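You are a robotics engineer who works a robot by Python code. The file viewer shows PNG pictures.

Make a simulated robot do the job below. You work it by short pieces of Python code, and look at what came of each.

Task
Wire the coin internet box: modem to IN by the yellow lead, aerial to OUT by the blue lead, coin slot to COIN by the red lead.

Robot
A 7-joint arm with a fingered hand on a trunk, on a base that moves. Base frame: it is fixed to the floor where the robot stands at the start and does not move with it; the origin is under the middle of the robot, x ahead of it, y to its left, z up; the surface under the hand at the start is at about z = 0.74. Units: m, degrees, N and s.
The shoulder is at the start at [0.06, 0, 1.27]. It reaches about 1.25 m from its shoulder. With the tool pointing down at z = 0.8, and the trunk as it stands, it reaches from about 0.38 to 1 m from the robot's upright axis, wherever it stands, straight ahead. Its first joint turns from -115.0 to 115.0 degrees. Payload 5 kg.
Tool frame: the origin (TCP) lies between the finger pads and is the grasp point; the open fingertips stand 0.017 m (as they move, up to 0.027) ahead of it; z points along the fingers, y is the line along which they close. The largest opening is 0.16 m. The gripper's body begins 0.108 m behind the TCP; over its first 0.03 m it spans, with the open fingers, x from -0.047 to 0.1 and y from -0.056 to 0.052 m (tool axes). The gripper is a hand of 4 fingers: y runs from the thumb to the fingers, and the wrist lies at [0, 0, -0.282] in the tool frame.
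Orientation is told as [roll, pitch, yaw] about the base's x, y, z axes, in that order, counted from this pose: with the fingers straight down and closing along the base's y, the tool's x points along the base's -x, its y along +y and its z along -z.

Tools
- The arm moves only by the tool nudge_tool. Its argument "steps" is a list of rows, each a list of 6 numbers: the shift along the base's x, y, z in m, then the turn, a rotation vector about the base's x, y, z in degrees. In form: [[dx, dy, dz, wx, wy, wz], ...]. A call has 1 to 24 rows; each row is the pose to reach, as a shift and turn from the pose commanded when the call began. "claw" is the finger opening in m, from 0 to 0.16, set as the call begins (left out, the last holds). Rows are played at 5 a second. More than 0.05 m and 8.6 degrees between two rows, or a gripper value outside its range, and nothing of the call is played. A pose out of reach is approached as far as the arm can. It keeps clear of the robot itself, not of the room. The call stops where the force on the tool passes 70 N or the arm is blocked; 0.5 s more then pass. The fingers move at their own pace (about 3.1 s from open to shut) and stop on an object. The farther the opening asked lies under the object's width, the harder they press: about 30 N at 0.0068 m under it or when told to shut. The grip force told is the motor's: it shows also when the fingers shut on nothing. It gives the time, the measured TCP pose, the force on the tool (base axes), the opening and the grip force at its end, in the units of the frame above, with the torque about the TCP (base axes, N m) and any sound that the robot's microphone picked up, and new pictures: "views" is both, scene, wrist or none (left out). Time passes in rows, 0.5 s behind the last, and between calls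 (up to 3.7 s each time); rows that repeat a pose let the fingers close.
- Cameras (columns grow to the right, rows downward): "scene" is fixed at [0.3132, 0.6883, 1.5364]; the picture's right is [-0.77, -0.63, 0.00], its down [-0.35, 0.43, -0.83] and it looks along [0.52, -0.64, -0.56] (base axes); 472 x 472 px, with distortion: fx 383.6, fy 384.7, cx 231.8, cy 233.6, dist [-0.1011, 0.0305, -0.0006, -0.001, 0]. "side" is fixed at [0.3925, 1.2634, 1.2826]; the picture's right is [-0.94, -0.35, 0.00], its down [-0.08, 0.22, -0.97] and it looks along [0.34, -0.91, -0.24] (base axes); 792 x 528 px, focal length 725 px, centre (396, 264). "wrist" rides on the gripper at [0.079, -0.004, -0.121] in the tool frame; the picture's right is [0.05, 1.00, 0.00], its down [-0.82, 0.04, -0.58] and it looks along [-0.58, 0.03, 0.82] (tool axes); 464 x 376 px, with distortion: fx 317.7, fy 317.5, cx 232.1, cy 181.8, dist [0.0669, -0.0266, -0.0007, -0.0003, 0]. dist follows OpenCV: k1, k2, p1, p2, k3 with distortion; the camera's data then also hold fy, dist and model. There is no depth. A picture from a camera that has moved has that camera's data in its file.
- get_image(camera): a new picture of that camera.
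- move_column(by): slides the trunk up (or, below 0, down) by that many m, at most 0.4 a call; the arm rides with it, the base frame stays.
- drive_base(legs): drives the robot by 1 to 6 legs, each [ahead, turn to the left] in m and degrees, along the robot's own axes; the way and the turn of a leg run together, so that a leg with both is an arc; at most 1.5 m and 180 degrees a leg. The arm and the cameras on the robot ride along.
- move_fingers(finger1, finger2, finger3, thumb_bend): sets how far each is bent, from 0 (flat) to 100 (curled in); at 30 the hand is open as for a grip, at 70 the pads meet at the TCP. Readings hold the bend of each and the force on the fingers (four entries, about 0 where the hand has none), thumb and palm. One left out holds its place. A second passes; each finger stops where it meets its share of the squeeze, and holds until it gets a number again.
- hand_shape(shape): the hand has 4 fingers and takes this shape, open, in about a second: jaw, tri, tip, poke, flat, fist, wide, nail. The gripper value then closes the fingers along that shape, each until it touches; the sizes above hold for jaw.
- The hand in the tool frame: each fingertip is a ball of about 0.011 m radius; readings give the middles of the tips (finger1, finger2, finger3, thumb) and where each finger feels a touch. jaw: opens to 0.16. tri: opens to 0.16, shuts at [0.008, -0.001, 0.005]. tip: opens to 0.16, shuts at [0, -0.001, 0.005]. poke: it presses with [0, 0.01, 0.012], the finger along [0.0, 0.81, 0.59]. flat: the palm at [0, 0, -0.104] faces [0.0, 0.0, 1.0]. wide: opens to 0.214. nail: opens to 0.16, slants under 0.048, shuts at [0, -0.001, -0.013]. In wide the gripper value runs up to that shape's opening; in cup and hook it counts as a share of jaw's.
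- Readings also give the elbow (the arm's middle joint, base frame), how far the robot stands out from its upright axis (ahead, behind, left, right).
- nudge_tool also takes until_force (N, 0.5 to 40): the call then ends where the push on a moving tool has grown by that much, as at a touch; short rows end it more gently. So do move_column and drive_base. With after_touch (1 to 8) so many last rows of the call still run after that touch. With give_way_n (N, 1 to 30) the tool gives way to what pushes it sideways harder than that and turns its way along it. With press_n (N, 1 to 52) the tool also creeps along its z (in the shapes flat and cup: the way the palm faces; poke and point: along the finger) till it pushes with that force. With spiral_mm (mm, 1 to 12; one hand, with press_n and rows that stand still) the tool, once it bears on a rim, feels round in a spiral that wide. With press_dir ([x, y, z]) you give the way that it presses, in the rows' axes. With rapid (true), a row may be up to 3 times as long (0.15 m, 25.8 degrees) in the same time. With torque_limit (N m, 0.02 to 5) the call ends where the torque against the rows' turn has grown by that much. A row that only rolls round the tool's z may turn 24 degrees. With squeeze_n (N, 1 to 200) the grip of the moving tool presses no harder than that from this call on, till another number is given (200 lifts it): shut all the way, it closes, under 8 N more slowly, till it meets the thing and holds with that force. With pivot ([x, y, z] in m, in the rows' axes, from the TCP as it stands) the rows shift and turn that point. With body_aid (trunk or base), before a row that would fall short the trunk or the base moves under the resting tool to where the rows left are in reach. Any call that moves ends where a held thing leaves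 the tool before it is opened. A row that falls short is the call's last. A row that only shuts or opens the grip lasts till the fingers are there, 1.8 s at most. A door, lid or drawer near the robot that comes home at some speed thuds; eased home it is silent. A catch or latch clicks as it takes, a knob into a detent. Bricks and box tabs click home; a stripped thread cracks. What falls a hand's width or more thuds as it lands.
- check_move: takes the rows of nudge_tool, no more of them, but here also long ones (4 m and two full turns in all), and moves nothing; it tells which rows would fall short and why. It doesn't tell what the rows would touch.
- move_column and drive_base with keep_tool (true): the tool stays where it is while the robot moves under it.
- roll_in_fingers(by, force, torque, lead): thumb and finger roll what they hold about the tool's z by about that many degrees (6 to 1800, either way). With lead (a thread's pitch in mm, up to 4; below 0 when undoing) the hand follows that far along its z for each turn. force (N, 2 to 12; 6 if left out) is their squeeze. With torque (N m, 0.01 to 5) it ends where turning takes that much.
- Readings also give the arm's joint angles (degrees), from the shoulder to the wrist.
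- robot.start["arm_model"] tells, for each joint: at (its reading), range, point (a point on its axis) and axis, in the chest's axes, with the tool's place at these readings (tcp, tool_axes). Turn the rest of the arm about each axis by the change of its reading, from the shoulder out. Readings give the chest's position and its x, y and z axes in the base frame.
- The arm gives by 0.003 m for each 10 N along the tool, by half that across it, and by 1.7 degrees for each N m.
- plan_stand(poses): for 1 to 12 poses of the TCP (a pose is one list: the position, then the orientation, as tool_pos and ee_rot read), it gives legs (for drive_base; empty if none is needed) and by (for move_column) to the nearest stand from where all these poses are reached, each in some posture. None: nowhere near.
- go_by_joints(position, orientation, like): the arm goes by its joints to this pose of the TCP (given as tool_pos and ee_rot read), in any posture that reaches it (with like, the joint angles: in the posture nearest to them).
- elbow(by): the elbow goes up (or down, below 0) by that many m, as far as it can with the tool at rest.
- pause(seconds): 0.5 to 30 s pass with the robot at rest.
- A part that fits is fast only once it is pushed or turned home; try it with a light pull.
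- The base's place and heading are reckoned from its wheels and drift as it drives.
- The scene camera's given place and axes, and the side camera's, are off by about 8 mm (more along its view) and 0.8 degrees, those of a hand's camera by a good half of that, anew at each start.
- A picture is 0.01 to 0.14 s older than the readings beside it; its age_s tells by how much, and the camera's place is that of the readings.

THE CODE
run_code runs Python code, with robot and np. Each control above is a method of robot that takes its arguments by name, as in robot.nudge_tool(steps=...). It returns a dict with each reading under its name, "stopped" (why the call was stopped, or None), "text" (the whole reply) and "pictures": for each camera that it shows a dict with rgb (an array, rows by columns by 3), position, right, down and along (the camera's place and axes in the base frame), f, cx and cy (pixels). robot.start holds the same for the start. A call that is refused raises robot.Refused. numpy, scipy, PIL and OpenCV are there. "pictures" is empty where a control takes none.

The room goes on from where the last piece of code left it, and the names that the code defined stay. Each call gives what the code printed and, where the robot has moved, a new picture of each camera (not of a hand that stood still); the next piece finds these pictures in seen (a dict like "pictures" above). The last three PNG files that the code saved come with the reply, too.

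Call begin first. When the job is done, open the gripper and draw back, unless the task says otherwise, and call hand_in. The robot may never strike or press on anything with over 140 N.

Request:
begin()

```text
The code runs in /workdir/runs/start0.
t: 0.0
tool_pos: [0.5945, -0.2957, 1.1366]
ee_rot: [0.0, 0.0, 0.0]
contact_force: [-0.7, -0.6, 0.7]
moment: [-0.03, 0.0, 0.0]
grip_width: 0.16
gripper_force: 0.1
shape: jaw
bend: [30.0, 30.0, 30.0, 30.0]
finger forces: [0.0, 0.0, 0.0, 0.1, 0.0, 0.1]
fingertips: [[0.03, 0.0901, 0.0074], [0.0001, 0.0897, 0.0073], [-0.0297, 0.0902, 0.007], [0.0001, -0.0919, 0.0037]]
joint angles: [49.1, 26.7, 25.3, 108.9, -15.0, 47.7, -106.0]
elbow: [0.2431, -0.1843, 1.6985]
trunk travel left (down, up): [-0.625, 0.365]
robot x, y, heading: [-0.0021, -0.0025, -0.0]
stands out: [0.659, 0.31, 0.35, 0.404]
chest position: [0.0001, -0.0007, 1.2708]
chest axes: [[1.0, 0.0, -0.0001], [0.0, 1.0, 0.0001], [0.0001, -0.0001, 1.0]]
at 0 s; pictures: scene, wrist, side
```

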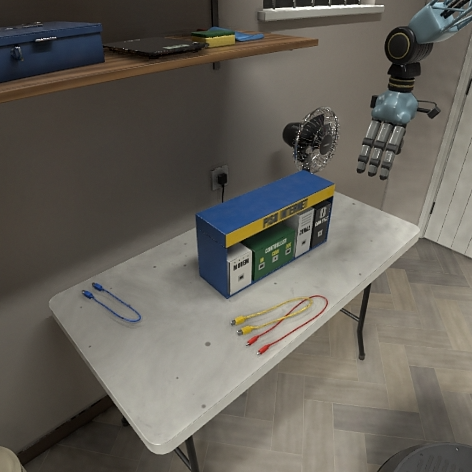

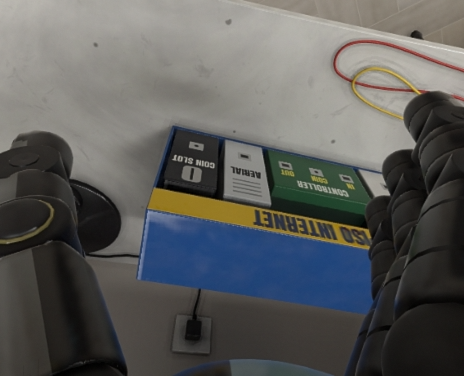

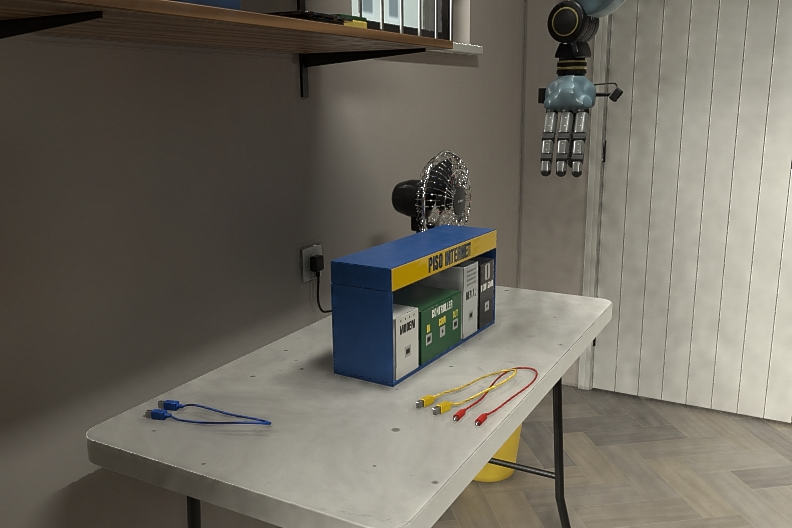

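```python
import cv2, json
from PIL import Image
print(robot.start.keys())
for k,v in robot.start.items():
    if k not in('pictures','text'): print(k,v)
for n,p in robot.start['pictures'].items():
    print(n,{k:v for k,v in p.items() if k!='rgb'})
def crop(p,box,s,name):
    im=Image.fromarray(p['rgb']).crop(box); im=im.resize((im.width*s,im.height*s),Image.BICUBIC); im.save(name)
P=robot.start['pictures']
crop(P['scene'],(180,160,350,370),5,'a.png')
crop(P['side'],(320,210,560,440),4,'b.png')
crop(P['wrist'],(130,20,464,300),3,'c.png')
```

```text
dict_keys(['stopped', 'text', 't', 'tool_pos', 'ee_rot', 'contact_force', 'moment', 'grip_width', 'gripper_force', 'shape', 'bend', 'finger forces', 'fingertips', 'joint angles', 'elbow', 'trunk travel left (down, up)', 'robot x, y, heading', 'stands out', 'chest position', 'chest axes', 'pictures', 'arm_model'])
stopped None
t 0.0
tool_pos [0.5945, -0.2957, 1.1366]
ee_rot [0.0, 0.0, 0.0]
contact_force [-0.7, -0.6, 0.7]
moment [-0.03, 0.0, 0.0]
grip_width 0.16
gripper_force 0.1
shape jaw
bend [30.0, 30.0, 30.0, 30.0]
finger forces [0.0, 0.0, 0.0, 0.1, 0.0, 0.1]
fingertips [[0.03, 0.0901, 0.0074], [0.0001, 0.0897, 0.0073], [-0.0297, 0.0902, 0.007], [0.0001, -0.0919, 0.0037]]
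joint angles [49.1, 26.7, 25.3, 108.9, -15.0, 47.7, -106.0]
elbow [0.2431, -0.1843, 1.6985]
trunk travel left (down, up) [-0.625, 0.365]
robot x, y, heading [-0.0021, -0.0025, -0.0]
stands out [0.659, 0.31, 0.35, 0.404]
chest position [0.0001, -0.0007, 1.2708]
chest axes [[1.0, 0.0, -0.0001], [0.0, 1.0, 0.0001], [0.0001, -0.0001, 1.0]]
arm_model {'at': [49.06, 26.67, 25.26, 108.89, -15.02, 47.67, -105.96], 'range': [[-112.0, 112.0], [-18.0, 155.0], [-147.0, 147.0], [2.0, 147.0], [-164.0, 164.0], [-115.0, 115.0], [-172.0, 172.0]], 'point': [[0.0599, 0.0001, -0.0999], [0.0599, 0.0001, 0.0001], [0.104, -0.0507, 0.1339], [0.2435, -0.1835, 0.4286], [0.3723, -0.2319, 0.3602], [0.595, -0.2957, 0.1492], [0.595, -0.2957, 0.0792]], 'axis': [[0.0001, -0.0001, -1.0], [0.7555, 0.6552, 0.0], [0.2941, -0.3391, 0.8936], [0.4334, 0.8806, 0.1915], [0.7108, -0.2033, -0.6733], [0.275, 0.9614, 0.0], [0.0, 0.0, -1.0]], 'slides': [False, False, False, False, False, False, False], 'tcp': [0.595, -0.2957, -0.1325], 'tool_axes': [[-1.0, 0.0001, 0.0], [0.0001, 1.0, 0.0], [0.0, 0.0, -1.0]]}
scene {'position': array([0.3132, 0.6883, 1.5364]), 'right': array([-0.7748, -0.6322,  0.    ]), 'down': array([-0.3537,  0.4335, -0.8289]), 'along': array([ 0.524 , -0.6422, -0.5594]), 'f': 383.6, 'cx': 231.8, 'cy': 233.6, 'fy': 384.7, 'dist': array([-0.1011,  0.0305, -0.0006, -0.001 ,  0.    ]), 'model': 'radial', 'age_s': 0.05}
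wrist {'position': array([ 0.5175, -0.2996,  1.2586]), 'right': array([-5.250e-02,  9.987e-01,  6.000e-04]), 'down': array([0.8159, 0.0424, 0.5767]), 'along': array([ 0.5759,  0.0308, -0.8169]), 'f': 317.7, 'cx': 232.1, 'cy': 181.8, 'fy': 317.5, 'dist': array([ 0.0669, -0.0266, -0.0007, -0.0003,  0.    ]), 'model': 'radial', 'age_s': 0.035}
side {'position': array([0.3925, 1.2634, 1.2826]), 'right': array([-0.9367, -0.35  ,  0.    ]), 'down': array([-0.0825,  0.2207, -0.9719]), 'along': array([ 0.3402, -0.9104, -0.2356]), 'f': 725.3, 'cx': 396.0, 'cy': 264.0, 'age_s': 0.025}
at 0 s; pictures: a.png, b.png, c.png
```

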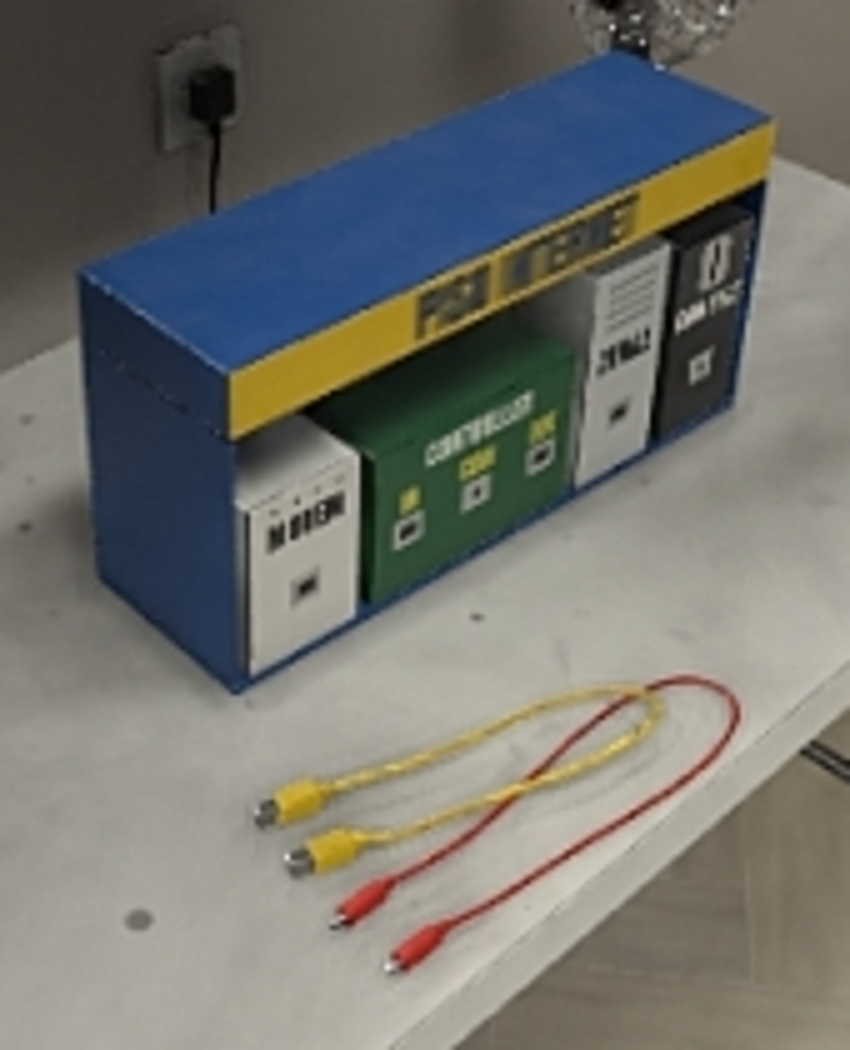

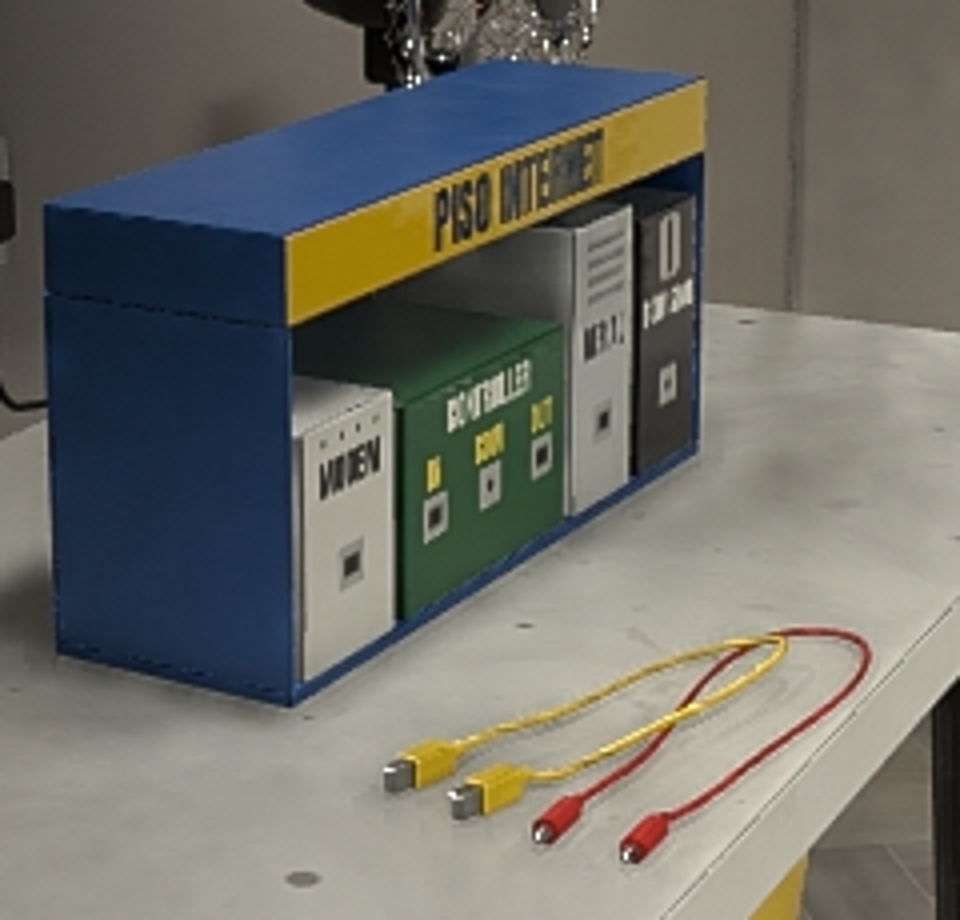

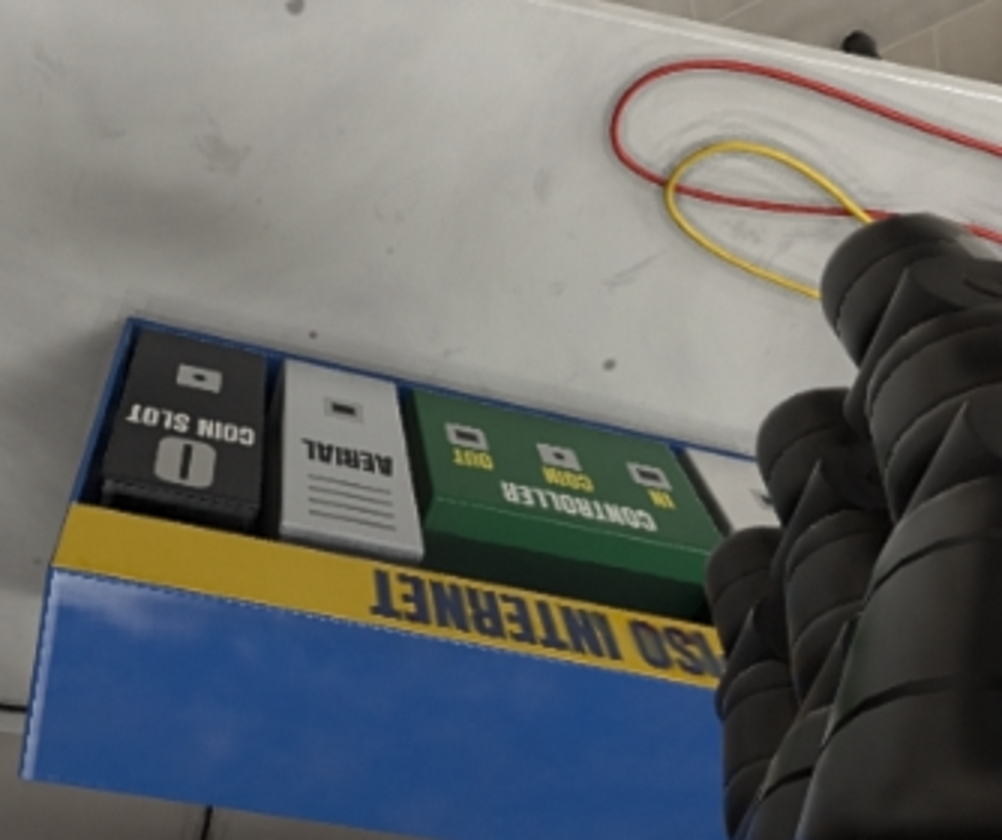

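```python
from scipy.spatial.transform import Rotation as Rot
np.set_printoptions(precision=4,suppress=True,linewidth=150)
def K(p): return np.array([[p['f'],0,p['cx']],[0,p.get('fy',p['f']),p['cy']],[0,0,1.]])
def D(p): return np.array(p.get('dist',np.zeros(5)),float)
def Rc(p): return np.array([p['right'],p['down'],p['along']],float)
def ray(p,uv):
    n=cv2.undistortPoints(np.array([[uv]],float),K(p),D(p))[0,0]
    d=Rc(p).T@np.array([n[0],n[1],1.]); return np.array(p['position'],float),d/np.linalg.norm(d)
def proj(p,X):
    X=np.atleast_2d(np.array(X,float)); c=(X-p['position'])@Rc(p).T
    return cv2.projectPoints(c,np.zeros(3),np.zeros(3),K(p),D(p))[0][:,0]
def onz(p,uv,z):
    o,d=ray(p,uv); return o+d*(z-o[2])/d[2]
def tri(obs):
    A=np.zeros((3,3));b=np.zeros(3)
    for p,uv in obs:
        o,d=ray(p,uv); M=np.eye(3)-np.outer(d,d); A+=M;b+=M@o
    X=np.linalg.solve(A,b)
    return X,[np.round(proj(p,X)[0]-uv,1) for p,uv in obs]
S0,W0,D0=P['scene'],P['wrist'],P['side']
a=lambda u,v:(180+(u+.5)/5-.5,160+(v+.5)/5-.5)
b=lambda u,v:(320+(u+.5)/4-.5,210+(v+.5)/4-.5)
c=lambda u,v:(130+(u+.5)/3-.5,20+(v+.5)/3-.5)
pts={'modem':[(S0,a(306,586)),(D0,b(351,563))],
'in':[(S0,a(408,531)),(D0,b(435,517)),(W0,c(650,476))],
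'coin':[(S0,a(477,493)),(D0,b(490,485)),(W0,c(558,456))],
'out':[(S0,a(541,456)),(D0,b(542,457)),(W0,c(466,436))],
'aerial':[(S0,a(619,411)),(D0,b(603,420)),(W0,c(343,409))],
'slot':[(S0,a(701,366)),(D0,b(668,384)),(W0,c(199,378))],
'boxBL':[(S0,a(237,695)),(D0,b(293,708))],
'boxBR':[(S0,a(735,410)),(D0,b(699,452)),(W0,c(130,318))],
'boxTL':[(S0,a(229,373)),(D0,b(287,237))],
'boxTR':[(S0,a(775,120)),(D0,b(707,78)),(W0,c(52,567))],
'y1':[(S0,a(300,802)),(D0,b(428,762))],
'y2':[(S0,a(335,850)),(D0,b(500,788))],
'r1':[(S0,a(365,900)),(D0,b(560,815))],
'r2':[(S0,a(420,944)),(D0,b(647,835))],
'b1':[(S0,(98,287)),(D0,(171,405))],
'b2':[(S0,(88,294)),(D0,(158,414))],
}
for k,v in pts.items(): print(k,*tri(v))
crop(P['scene'],(60,265,160,335),8,'a.png')
crop(P['side'],(130,380,290,440),6,'b.png')
```

```text
modem [ 0.8498 -0.0165  0.7788] [array([0.8, 0.8]), array([-1.5, -1. ])]
in [ 0.8267 -0.082   0.789 ] [array([-0.5,  1.6]), array([-1.1, -3.3]), array([-1.1, -1.8])]
coin [ 0.8146 -0.1392  0.7898] [array([-0.7,  1.6]), array([-1. , -3.3]), array([-1.2, -2. ])]
out [ 0.8026 -0.1952  0.7906] [array([-0.7,  2. ]), array([-1.2, -3.8]), array([-1.4, -2.2])]
aerial [ 0.7874 -0.2676  0.7924] [array([-0.8,  2.2]), array([-1.2, -3.9]), array([-1.5, -2.2])]
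slot [ 0.7701 -0.3485  0.7932] [array([-1. ,  2.2]), array([-1.4, -4. ]), array([-1.8, -2.9])]
boxBL [0.8607 0.0362 0.7212] [array([0.8, 0.8]), array([-1.5, -1. ])]
boxBR [ 0.7606 -0.394   0.7375] [array([-1.4,  1.7]), array([-1.6, -3.6]), array([-1.8, -4.1])]
boxTL [0.8623 0.0386 0.9575] [array([0.9, 0.9]), array([-1.5, -1.2])]
boxTR [ 0.761  -0.3888  0.9696] [array([-0.7,  2.3]), array([-1.1, -3.8]), array([-2.1, -2.8])]
y1 [0.7753 0.0839 0.7258] [array([0.6, 0.6]), array([-1.2, -0.7])]
y2 [0.7365 0.1009 0.7269] [array([0.9, 0.8]), array([-1.6, -0.9])]
r1 [0.7031 0.1185 0.7266] [array([0.8, 0.7]), array([-1.4, -0.8])]
r2 [0.6627 0.124  0.7264] [array([0.8, 0.8]), array([-1.5, -0.8])]
b1 [1.2097 0.2579 0.7219] [array([0.7, 0.7]), array([-1.3, -1.2])]
b2 [1.2072 0.2973 0.7217] [array([0.6, 0.6]), array([-1.2, -1. ])]
at 0 s; pictures: a.png, b.png
```

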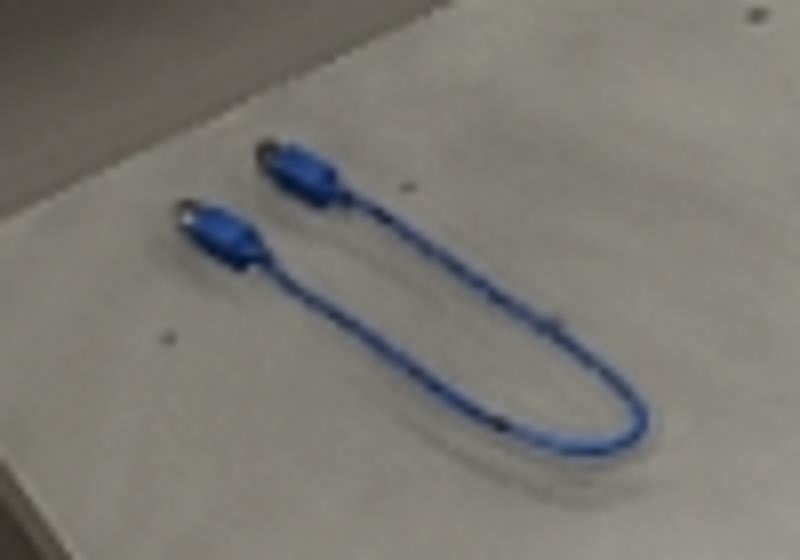

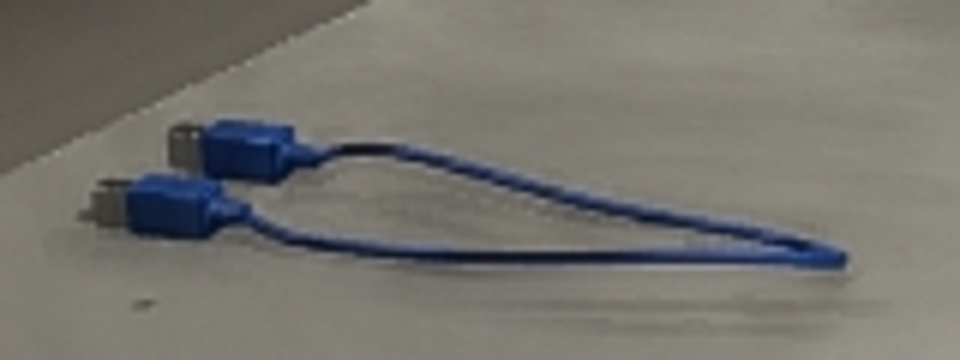

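```python
def show(r,keys=('stopped','t','tool_pos','ee_rot','contact_force','moment','grip_width','gripper_force','bend','finger forces','fingertips','joint angles')):
    print(' | '.join(f"{k}: {r.get(k)}" for k in keys))
r=robot.hand_shape(shape='nail'); print(r['text'])
r=robot.nudge_tool(steps=[[0]*6]*10,claw=0.03,views='both'); print(r['text'])
sd=robot.get_image(camera='side')
print(sd.keys())
crop(sd['pictures']['side'],(490,40,650,200),5,'a.png')
crop(r['pictures']['scene'],(330,70,460,200),6,'b.png')
```

```text
t: 0.9
tool_pos: [0.5945, -0.2957, 1.1366]
ee_rot: [0.0, 0.0, 0.0]
contact_force: [-0.5, 0.5, 0.4]
moment: [-0.03, -0.01, 0.02]
grip_width: 0.16
gripper_force: 0.1
shape: nail
bend: [2.0, 30.0, 2.0, 25.0]
finger forces: [0.0, 0.0, 0.0, 0.0, 0.0, 0.0]
fingertips: [[0.0294, 0.1244, -0.0144], [0.0001, 0.0897, 0.0073], [-0.03, 0.1239, -0.0134], [-0.0003, -0.0928, 0.0037]]
joint angles: [49.1, 26.7, 25.3, 108.9, -15.0, 47.7, -106.0]
elbow: [0.2431, -0.1843, 1.6985]
trunk travel left (down, up): [-0.625, 0.365]
robot x, y, heading: [-0.0021, -0.0025, -0.0]
stands out: [0.659, 0.31, 0.35, 0.404]
chest position: [0.0001, -0.0007, 1.2708]
chest axes: [[1.0, 0.0, -0.0001], [0.0, 1.0, 0.0001], [0.0001, -0.0001, 1.0]]
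t: 5.5
tool_pos: [0.5945, -0.2957, 1.1366]
ee_rot: [0.0, 0.0, 0.0]
contact_force: [-1.2, -0.5, -1.0]
mean force: [-0.03, 0.05, 0.07]
moment: [-0.01, -0.01, 0.0]
grip_width: 0.0304
gripper_force: 0.1
shape: nail
bend: [2.0, 68.0, 2.0, 52.0]
finger forces: [0.0, 0.0, 0.0, 0.1, 0.0, 0.1]
fingertips: [[0.0294, 0.1244, -0.0144], [-0.0004, 0.0255, -0.0114], [-0.03, 0.1239, -0.0134], [0.0003, -0.0274, -0.0144]]
joint angles: [49.1, 26.7, 25.3, 108.9, -15.0, 47.7, -106.0]
elbow: [0.2431, -0.1843, 1.6985]
joints allow a turn about the tool's z of: [340.0, -110.0]
trunk travel left (down, up): [-0.625, 0.365]
robot x, y, heading: [-0.0021, -0.0025, -0.0]
stands out: [0.659, 0.31, 0.35, 0.388]
chest position: [0.0001, -0.0007, 1.2708]
chest axes: [[1.0, 0.0, -0.0001], [0.0, 1.0, 0.0001], [0.0001, -0.0001, 1.0]]
dict_keys(['stopped', 'text', 'taken', 'pictures'])
at 5 s; pictures: scene, wrist, side, a.png, b.png
```

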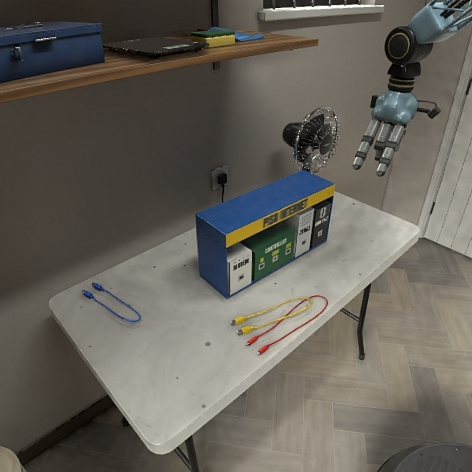

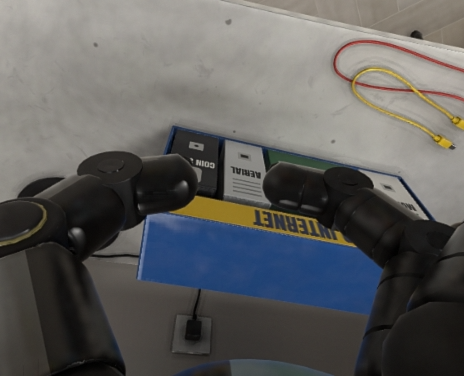

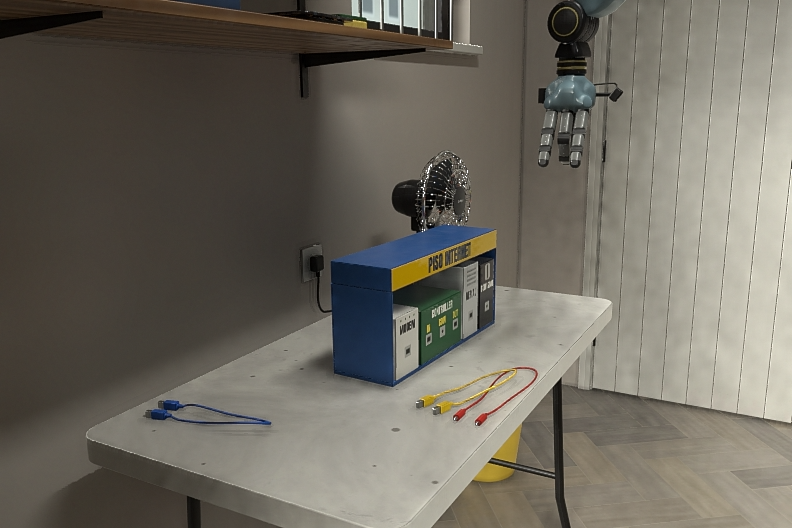

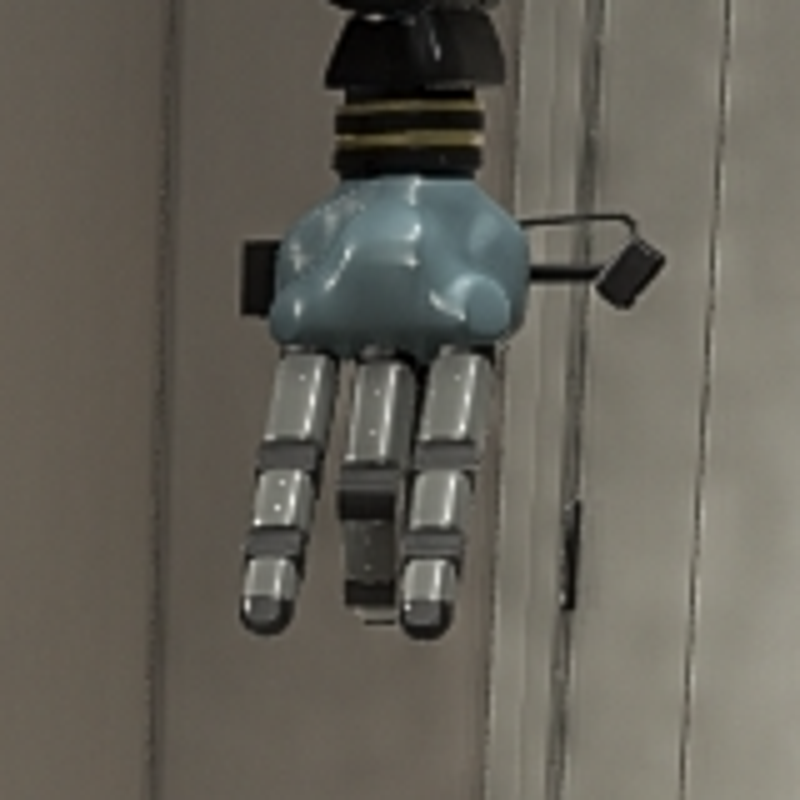

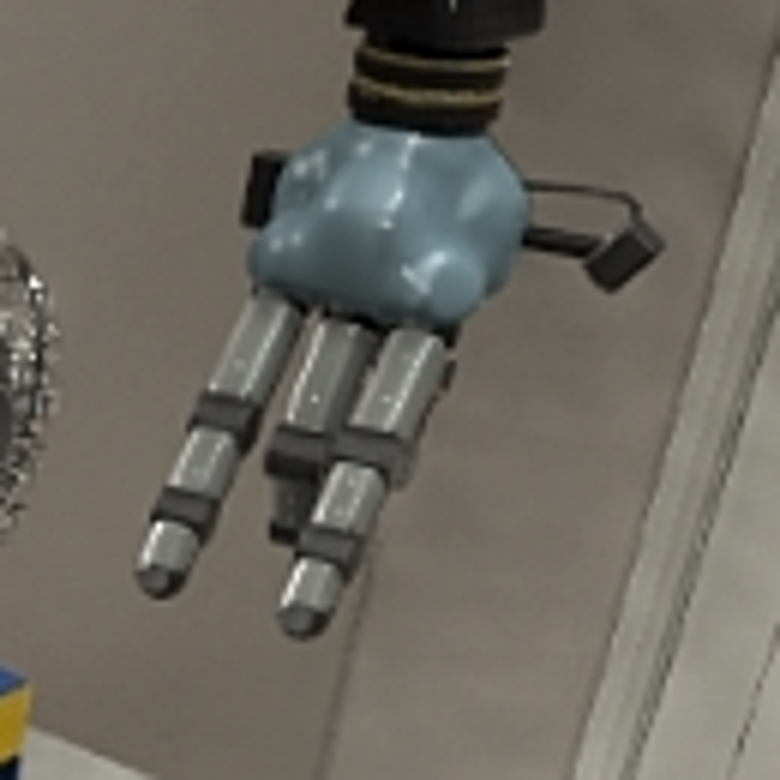

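```python
r=robot.hand_shape(shape='tip'); show(r)
r=robot.nudge_tool(steps=[[0]*6]*10,claw=0.03,views='wrist'); show(r)
crop(r['pictures']['wrist'],(0,0,464,376),2,'a.png')
r=robot.nudge_tool(steps=[[0]*6]*4,claw=0.016,views='wrist'); show(r)
r=robot.move_fingers(finger1=100,finger3=100); show(r)
r=robot.pause(seconds=1.5); show(r)
sd=robot.get_image(camera='side')
crop(sd['pictures']['side'],(490,40,650,200),5,'b.png')
```

```text
stopped: None | t: 6.3 | tool_pos: [0.5945, -0.2957, 1.1366] | ee_rot: [0.0, 0.0, 0.0] | contact_force: [-0.3, -0.3, 0.2] | moment: [0.01, -0.01, 0.0] | grip_width: 0.1578 | gripper_force: 0.1 | bend: [2.0, 32.0, 2.0, 32.0] | finger forces: [0.1, 0.0, 0.0, 0.0, 0.0, 0.0] | fingertips: [[0.0291, 0.1248, -0.0148], [-0.0003, 0.088, 0.0075], [-0.0307, 0.125, -0.0144], [-0.0004, -0.0899, 0.0044]] | joint angles: [49.1, 26.7, 25.3, 108.9, -15.0, 47.7, -106.0]
stopped: None | t: 11.2 | tool_pos: [0.5945, -0.2957, 1.1366] | ee_rot: [0.0, 0.0, 0.0] | contact_force: [-0.3, 0.0, -0.1] | moment: [0.05, -0.02, -0.03] | grip_width: 0.0303 | gripper_force: 0.0 | bend: [1.0, 62.0, 1.0, 62.0] | finger forces: [0.1, 0.0, 0.1, 0.1, 0.1, 0.0] | fingertips: [[0.0291, 0.1248, -0.0148], [-0.0009, 0.026, 0.0062], [-0.0307, 0.125, -0.0144], [0.0002, -0.0272, 0.004]] | joint angles: [49.1, 26.7, 25.3, 108.9, -15.0, 47.7, -106.0]
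stopped: None | t: 12.8 | tool_pos: [0.5945, -0.2957, 1.1366] | ee_rot: [0.0, 0.0, 0.0] | contact_force: [0.2, 0.1, 0.3] | moment: [0.04, 0.01, 0.04] | grip_width: 0.0168 | gripper_force: 0.0 | bend: [2.0, 66.0, 0.0, 66.0] | finger forces: [0.0, 0.1, 0.0, 0.0, 0.0, 0.1] | fingertips: [[0.03, 0.1236, -0.0147], [0.0005, 0.0179, 0.0061], [-0.0298, 0.1255, -0.0161], [0.0002, -0.0195, 0.0038]] | joint angles: [49.1, 26.7, 25.3, 108.9, -15.0, 47.7, -106.0]
stopped: None | t: 14.0 | tool_pos: [0.5945, -0.2957, 1.1366] | ee_rot: [0.0, 0.0, 0.0] | contact_force: [-0.8, -0.1, 0.3] | moment: [0.01, 0.0, -0.01] | grip_width: 0.0852 | gripper_force: 0.1 | bend: [37.0, 66.0, 36.0, 66.0] | finger forces: [0.0, 0.0, 0.0, 0.0, 0.0, 0.1] | fingertips: [[0.0302, 0.0755, 0.0109], [0.0001, 0.0193, 0.0061], [-0.0295, 0.0775, 0.0125], [0.0002, -0.0195, 0.0038]] | joint angles: [49.1, 26.7, 25.3, 108.9, -15.0, 47.7, -105.9]
stopped: None | t: 15.5 | tool_pos: [0.5945, -0.2957, 1.1366] | ee_rot: [0.0, 0.0, 0.0] | contact_force: [0.5, -0.2, 0.9] | moment: [0.0, -0.05, -0.05] | grip_width: 0.0202 | gripper_force: 0.1 | bend: [75.0, 66.0, 74.0, 66.0] | finger forces: [0.0, 0.1, 0.0, 0.0, 0.0, 0.0] | fingertips: [[0.0295, -0.0033, 0.002], [0.0001, 0.0193, 0.0061], [-0.03, -0.0019, 0.0043], [0.0003, -0.021, 0.0039]] | joint angles: [49.1, 26.7, 25.3, 108.9, -15.0, 47.7, -106.0]
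at 15 s; pictures: scene, wrist, side, a.png, b.png
```

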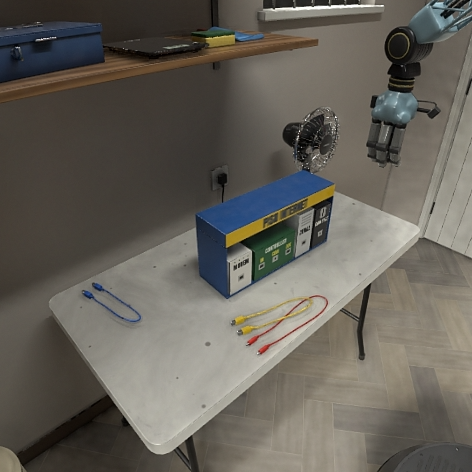

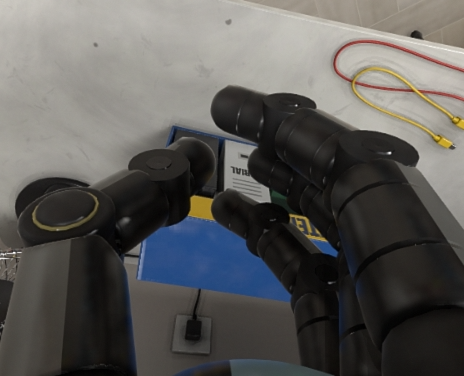

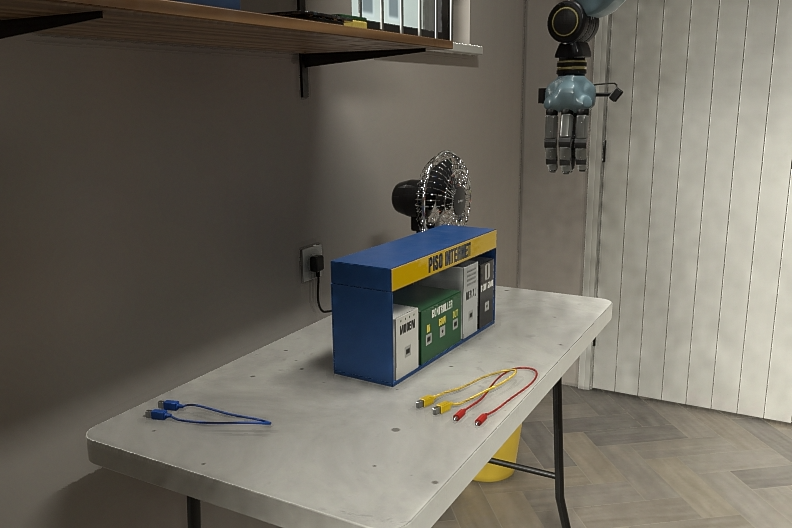

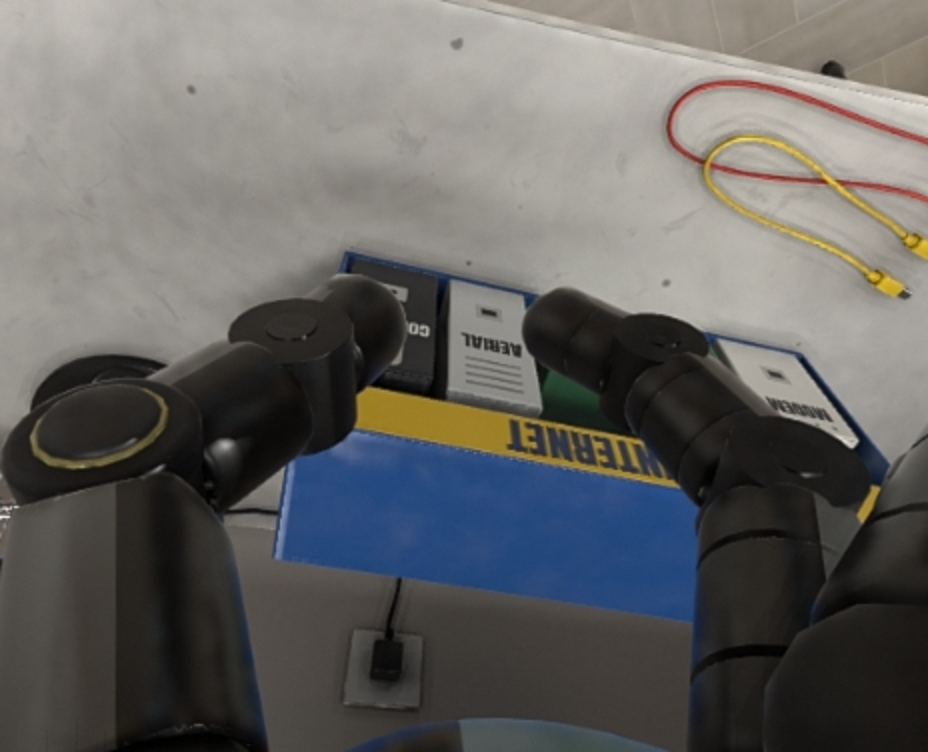

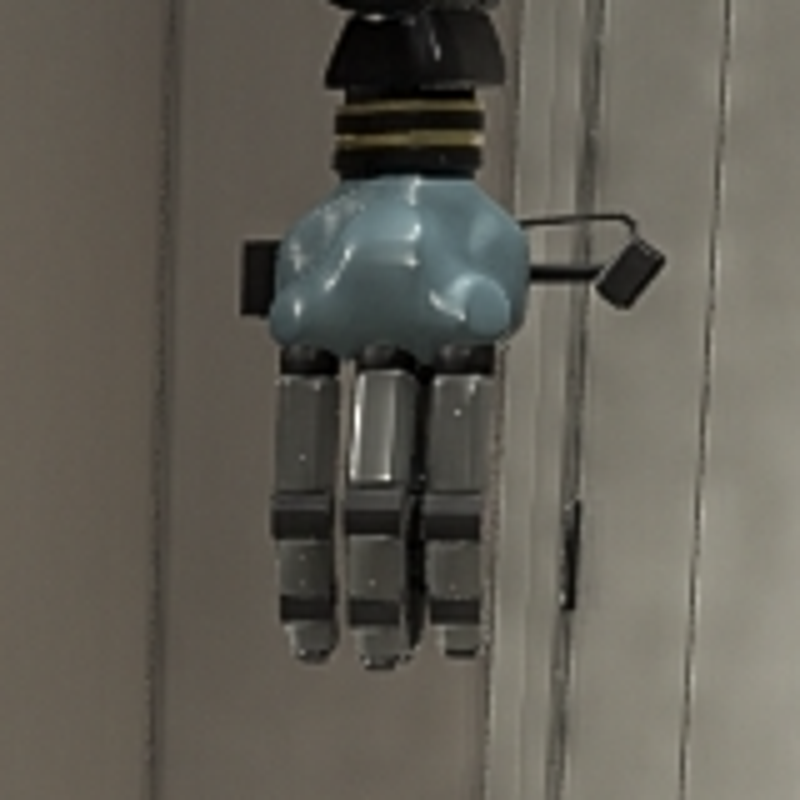

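```python
r=robot.pause(seconds=2.5); show(r)
crop(robot.get_image(camera='wrist')['pictures']['wrist'],(0,0,464,376),2,'a.png')
r=robot.hand_shape(shape='tip'); show(r)
r=robot.pause(seconds=2); show(r)
for k,v in {'tableFR':[(S0,(419,230)),(D0,(611,302))],'tableBL':[(S0,(50,300)),(D0,(87,432))],'shelfR':[(S0,(318,41)),(D0,(453,43))],'fan':[(S0,(320,140)),(D0,(452,192))],'outlet':[(S0,(222,178)),(D0,(317,263))]}.items(): print(k,*tri(v))
for uv in [(419,230),(50,300),(155,449),(300,335),(198,228),(335,193)]: print(uv,onz(S0,uv,0.735))
for uv in [(0,92),(150,68),(318,41)]: print(uv,onz(S0,uv,1.33))
```

```text
stopped: None | t: 18.0 | tool_pos: [0.5945, -0.2957, 1.1366] | ee_rot: [0.0, 0.0, 0.0] | contact_force: [-0.3, 0.3, 0.2] | moment: [-0.01, 0.0, 0.01] | grip_width: 0.0386 | gripper_force: 0.0 | bend: [95.0, 66.0, 93.0, 67.0] | finger forces: [0.0, 0.0, 0.0, 0.1, 0.0, 0.1] | fingertips: [[0.0301, -0.0272, -0.0399], [0.0001, 0.0193, 0.0061], [-0.0298, -0.0257, -0.0349], [0.0007, -0.0182, 0.0028]] | joint angles: [49.1, 26.7, 25.3, 108.9, -15.0, 47.7, -106.0]
stopped: None | t: 18.9 | tool_pos: [0.5945, -0.2958, 1.1366] | ee_rot: [0.0, 0.0, 0.0] | contact_force: [0.0, -0.6, 0.7] | moment: [-0.01, 0.03, -0.02] | grip_width: 0.1082 | gripper_force: 0.1 | bend: [3.0, 42.0, 5.0, 46.0] | finger forces: [0.0, 0.0, 0.1, 0.0, 0.0, 0.0] | fingertips: [[0.0299, 0.122, -0.0127], [0.0003, 0.0672, 0.0063], [-0.0295, 0.1199, -0.0107], [-0.0008, -0.0682, 0.0045]] | joint angles: [49.1, 26.7, 25.3, 108.9, -15.0, 47.7, -106.0]
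stopped: None | t: 21.0 | tool_pos: [0.5945, -0.2957, 1.1366] | ee_rot: [0.0, 0.0, 0.0] | contact_force: [0.6, -0.4, -0.6] | moment: [0.0, -0.01, -0.02] | grip_width: 0.1593 | gripper_force: 0.0 | bend: [1.0, 30.0, 2.0, 30.0] | finger forces: [0.1, 0.0, 0.0, 0.1, 0.0, 0.2] | fingertips: [[0.0299, 0.1247, -0.0147], [-0.0002, 0.0907, 0.0061], [-0.0296, 0.1251, -0.0155], [-0.0001, -0.0926, 0.0043]] | joint angles: [49.1, 26.7, 25.3, 108.9, -15.0, 47.7, -106.0]
tableFR [ 0.516  -0.7539  0.7081] [array([1.4, 1. ]), array([-2.4, -0.9])]
tableBL [1.2824 0.3879 0.716 ] [array([0.6, 0.6]), array([-1., -1.])]
shelfR [ 0.8839 -0.4163  1.3881] [array([1.1, 1.6]), array([-1.6, -1.9])]
fan [ 0.941  -0.6271  1.0116] [array([1., 1.]), array([-1.6, -1.2])]
outlet [ 1.237  -0.3894  0.8442] [array([1.4, 1.5]), array([-2.3, -2.2])]
(419, 230) [ 0.516  -0.7104  0.735 ]
(50, 300) [1.2636 0.3948 0.735 ]
(155, 449) [0.6824 0.488  0.735 ]
(300, 335) [0.6114 0.0306 0.735 ]
(198, 228) [ 1.188  -0.1796  0.735 ]
(335, 193) [ 0.9107 -0.7744  0.735 ]
(0, 92) [1.3003 0.3366 1.33  ]
(150, 68) [ 1.2118 -0.0482  1.33  ]
(318, 41) [ 1.1358 -0.8923  1.33  ]
at 21 s; pictures: scene, wrist, side, a.png
```

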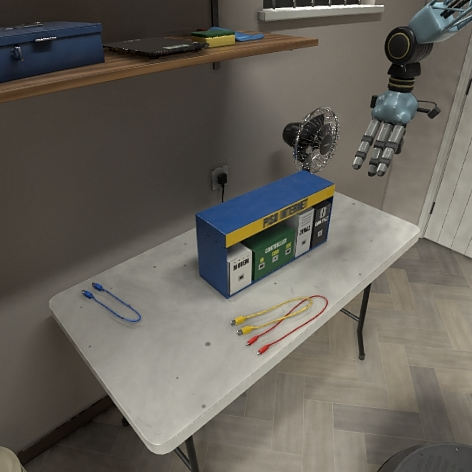

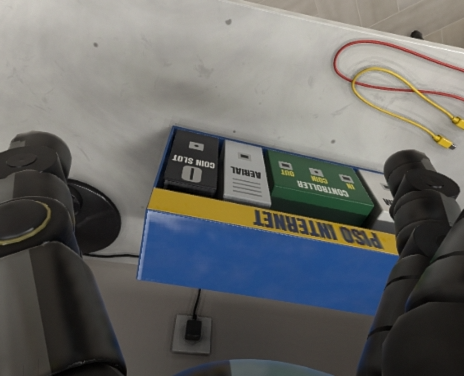

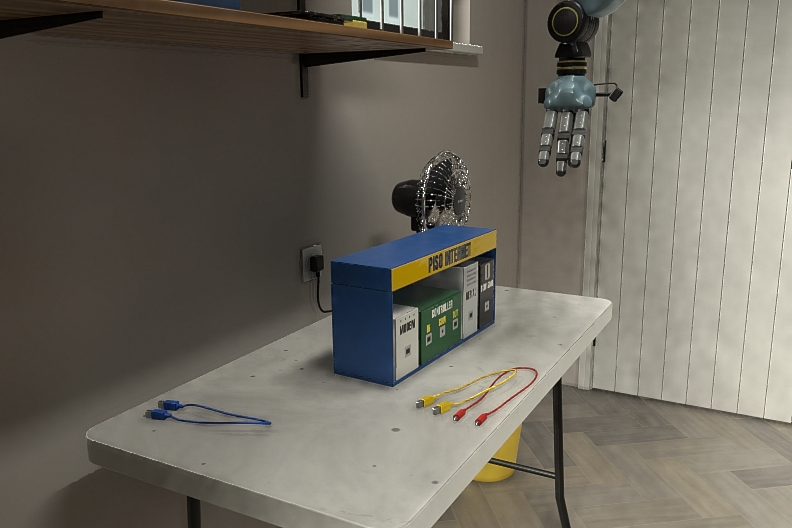

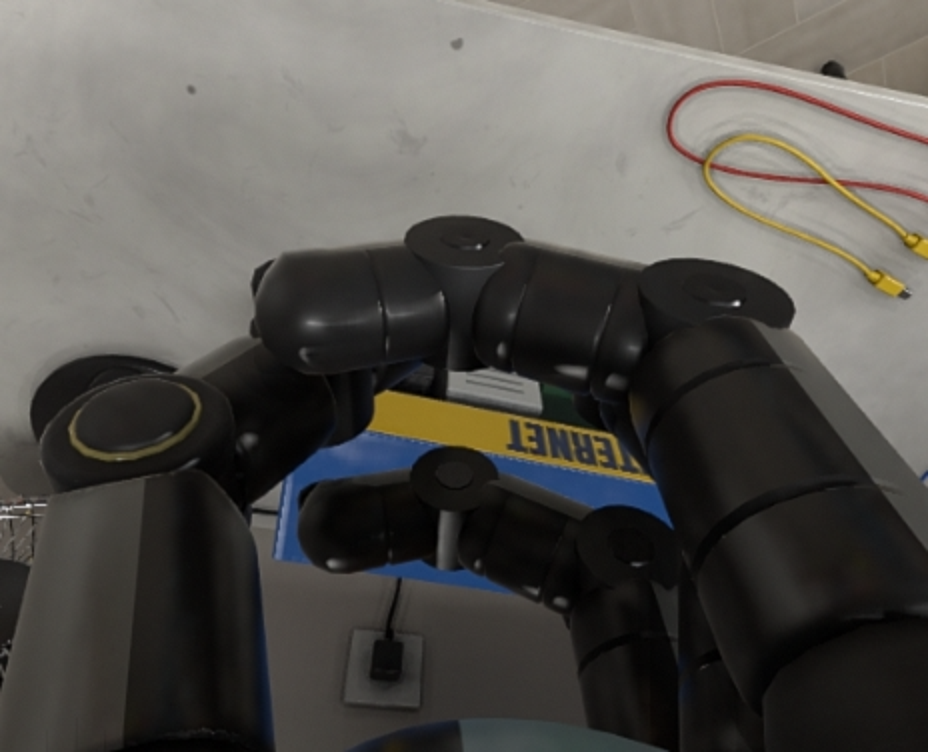

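```python
R0=np.diag([-1.,1,-1])
def RR(rpy): return Rot.from_euler('xyz',rpy,degrees=True).as_matrix()@R0
def rpy_of(R): return Rot.from_matrix(R@R0).as_euler('xyz',degrees=True)
class St: pass
st=St(); st.r=r
def upd(r): st.r=r; st.p=np.array(r['tool_pos']); st.R=RR(r['ee_rot']); return r
upd(r)
def rows_to(p,R,ds=0.03,da=6,p0=None,Rs=None):
    p0=st.p if p0 is None else p0; Rs=st.R if Rs is None else Rs
    d=np.array(p)-p0; w=Rot.from_matrix(R@Rs.T).as_rotvec(degrees=True)
    n=max(1,int(np.ceil(max(np.linalg.norm(d)/ds,np.linalg.norm(w)/da))))
    return d,w,n
def goto(p,rpy=None,ds=0.03,da=6,v=True,**kw):
    R=st.R if rpy is None else (RR(rpy) if np.shape(rpy)==(3,) else rpy)
    for it in range(12):
        d,w,n=rows_to(p,R,ds,da); m=min(n,24)
        rows=[list(np.r_[d,w]*(i+1)/n) for i in range(m)]
        r=upd(robot.nudge_tool(steps=rows,**kw))
        if r['stopped'] or n<=24: break
    if v: brief(r)
    return r
def brief(r): show(r,('stopped','t','tool_pos','ee_rot','contact_force','grip_width','gripper_force','joint angles','elbow'))
def chk(p,rpy):
    d,w,n=rows_to(p,RR(rpy)); n=min(n,12)
    return robot.check_move(steps=[list(np.r_[d,w]*(i+1)/n) for i in range(n)])['text']
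def wimg(): return robot.get_image(camera='wrist')['pictures']['wrist']
def img(c): return robot.get_image(camera=c)['pictures'][c]
def save(p,name,s=2,box=None,flip=False):
    im=Image.fromarray(p['rgb'])
    if box: im=im.crop(box)
    im=im.resize((im.width*s,im.height*s),Image.BICUBIC)
    if flip: im=im.rotate(180)
    im.save(name)
for uv in [(0,92),(150,68),(318,41)]: print(uv,onz(S0,uv,1.388))
print(chk([0.70,-0.28,0.86],[0,-30,-13]))
V={}
goto([0.66,-0.27,0.95],[0,-30,-13])
goto([0.71,-0.285,0.83],[0,-30,-13])
V['s1']=wimg(); save(V['s1'],'a.png',2)
```

```text
(0, 92) [1.0229 0.4354 1.388 ]
(150, 68) [0.9593 0.1587 1.388 ]
(318, 41) [ 0.9046 -0.4481  1.388 ]
every row is in reach
fingertips at the last pose, as now bent (base frame): [[0.696, -0.151, 0.859], [0.724, -0.192, 0.856], [0.747, -0.162, 0.889], [0.682, -0.371, 0.857]]
stopped: None | t: 22.8 | tool_pos: [0.6601, -0.271, 0.9508] | ee_rot: [0.0, -29.8, -13.1] | contact_force: [-0.1, 0.8, 0.1] | grip_width: 0.1593 | gripper_force: 0.0 | joint angles: [32.8, 39.9, 6.5, 124.2, -16.0, -13.1, -89.2] | elbow: [0.3582, -0.1867, 1.6251]
stopped: None | t: 24.2 | tool_pos: [0.7105, -0.2848, 0.8319] | ee_rot: [0.2, -30.2, -13.1] | contact_force: [-0.6, 0.3, -0.8] | grip_width: 0.1593 | gripper_force: 0.1 | joint angles: [29.8, 55.8, 4.2, 112.6, -13.9, -18.1, -91.0] | elbow: [0.4412, -0.2166, 1.5127]
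at 24 s; pictures: scene, wrist, side, a.png
```

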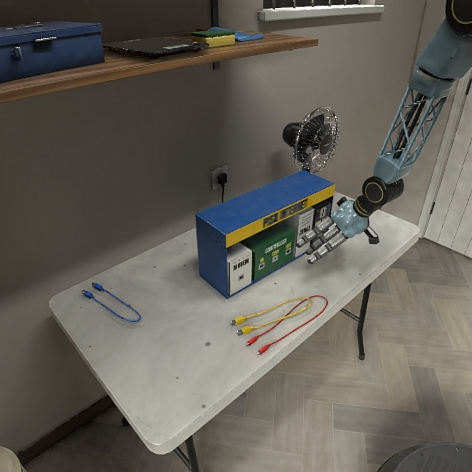

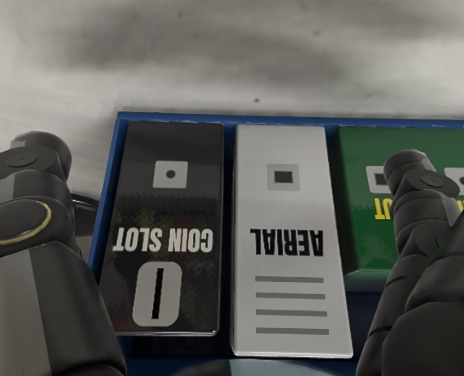

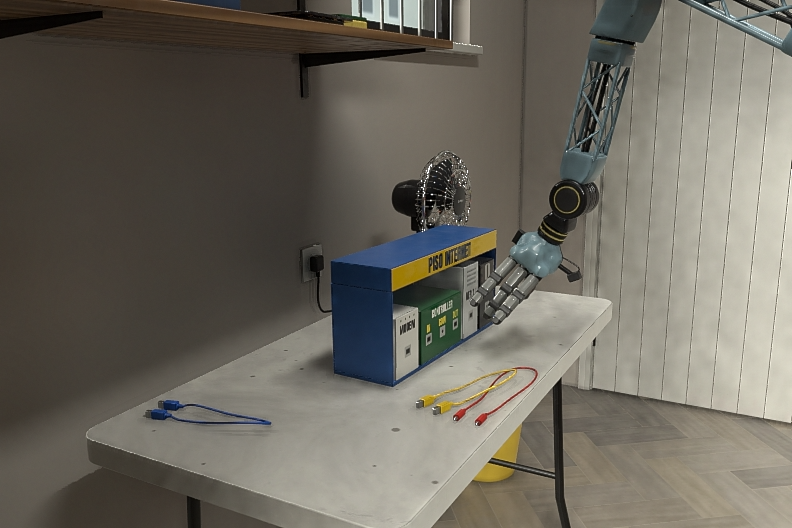

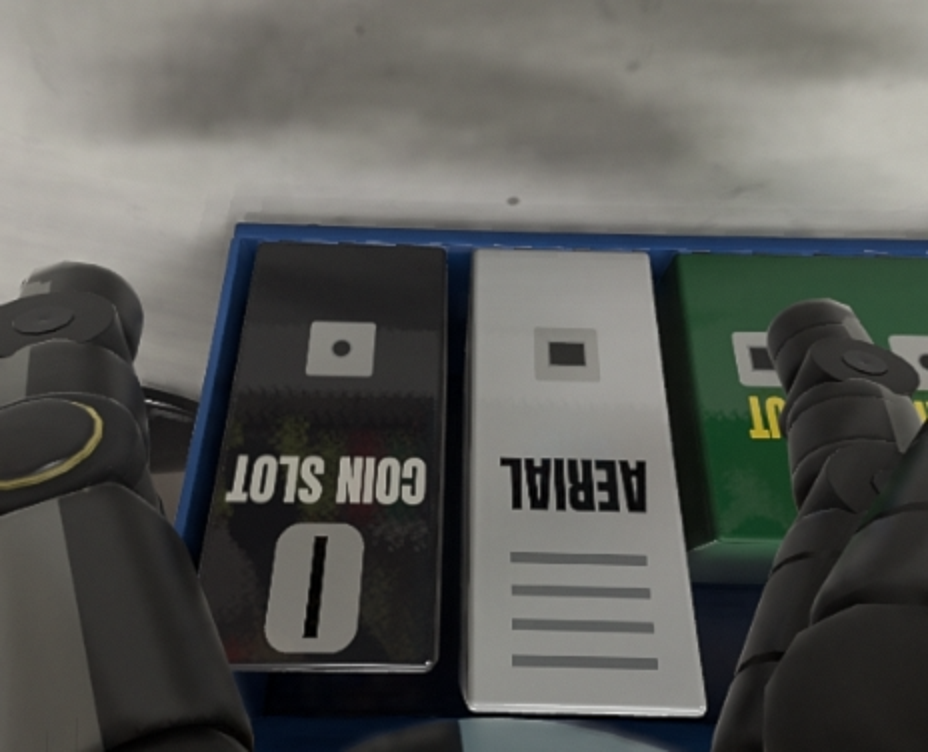

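```python
YAW=-13
nrm=np.array([np.cos(np.radians(YAW)),np.sin(np.radians(YAW)),0]); lat=np.array([-nrm[1],nrm[0],0])
def snap(name):
    r=upd(robot.pause(seconds=0.5)); p=wimg(); p['tp']=st.p.copy(); p['tR']=st.R.copy(); p['r']={k:v for k,v in r.items() if k not in('pictures','text')}; V[name]=p; return p
snap('s1')
base=np.array([0.71,-0.285,0.83])
goto(base+lat*0.10,[0,-30,-13]); snap('s2')
goto(base+lat*0.16,[0,-30,-13]); snap('s3')
goto(base+lat*0.24,[0,-30,-13]); snap('s4')
def mosaic(names,name,s=1,cols=2):
    ims=[V[n]['rgb'] if isinstance(n,str) else n for n in names]
    while len(ims)%cols: ims.append(np.zeros_like(ims[0]))
    m=np.vstack([np.hstack(ims[i:i+cols]) for i in range(0,len(ims),cols)])
    im=Image.fromarray(m); im.resize((im.width*s,im.height*s),Image.BICUBIC).save(name)
mosaic(['s1','s2','s3','s4'],'a.png')
```

```text
stopped: None | t: 26.0 | tool_pos: [0.7321, -0.1872, 0.829] | ee_rot: [-0.1, -30.0, -12.8] | contact_force: [-0.6, -0.2, 0.4] | grip_width: 0.1593 | gripper_force: 0.1 | joint angles: [16.5, 55.3, 0.4, 114.8, -3.6, -20.0, -89.7] | elbow: [0.478, -0.1248, 1.5179]
stopped: None | t: 27.6 | tool_pos: [0.7457, -0.1274, 0.8307] | ee_rot: [-0.2, -30.0, -12.8] | contact_force: [0.5, -0.7, 0.7] | grip_width: 0.1593 | gripper_force: 0.0 | joint angles: [8.3, 55.1, -1.8, 114.8, 2.0, -19.8, -88.1] | elbow: [0.4866, -0.0653, 1.5186]
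stopped: None | t: 29.1 | tool_pos: [0.7643, -0.0521, 0.8278] | ee_rot: [-0.2, -30.0, -12.9] | contact_force: [-0.3, 0.5, 0.6] | grip_width: 0.1593 | gripper_force: 0.0 | joint angles: [-1.5, 55.8, -4.1, 113.2, 10.4, -18.4, -87.6] | elbow: [0.4949, 0.0086, 1.5173]
at 30 s; pictures: scene, wrist, side, a.png
```

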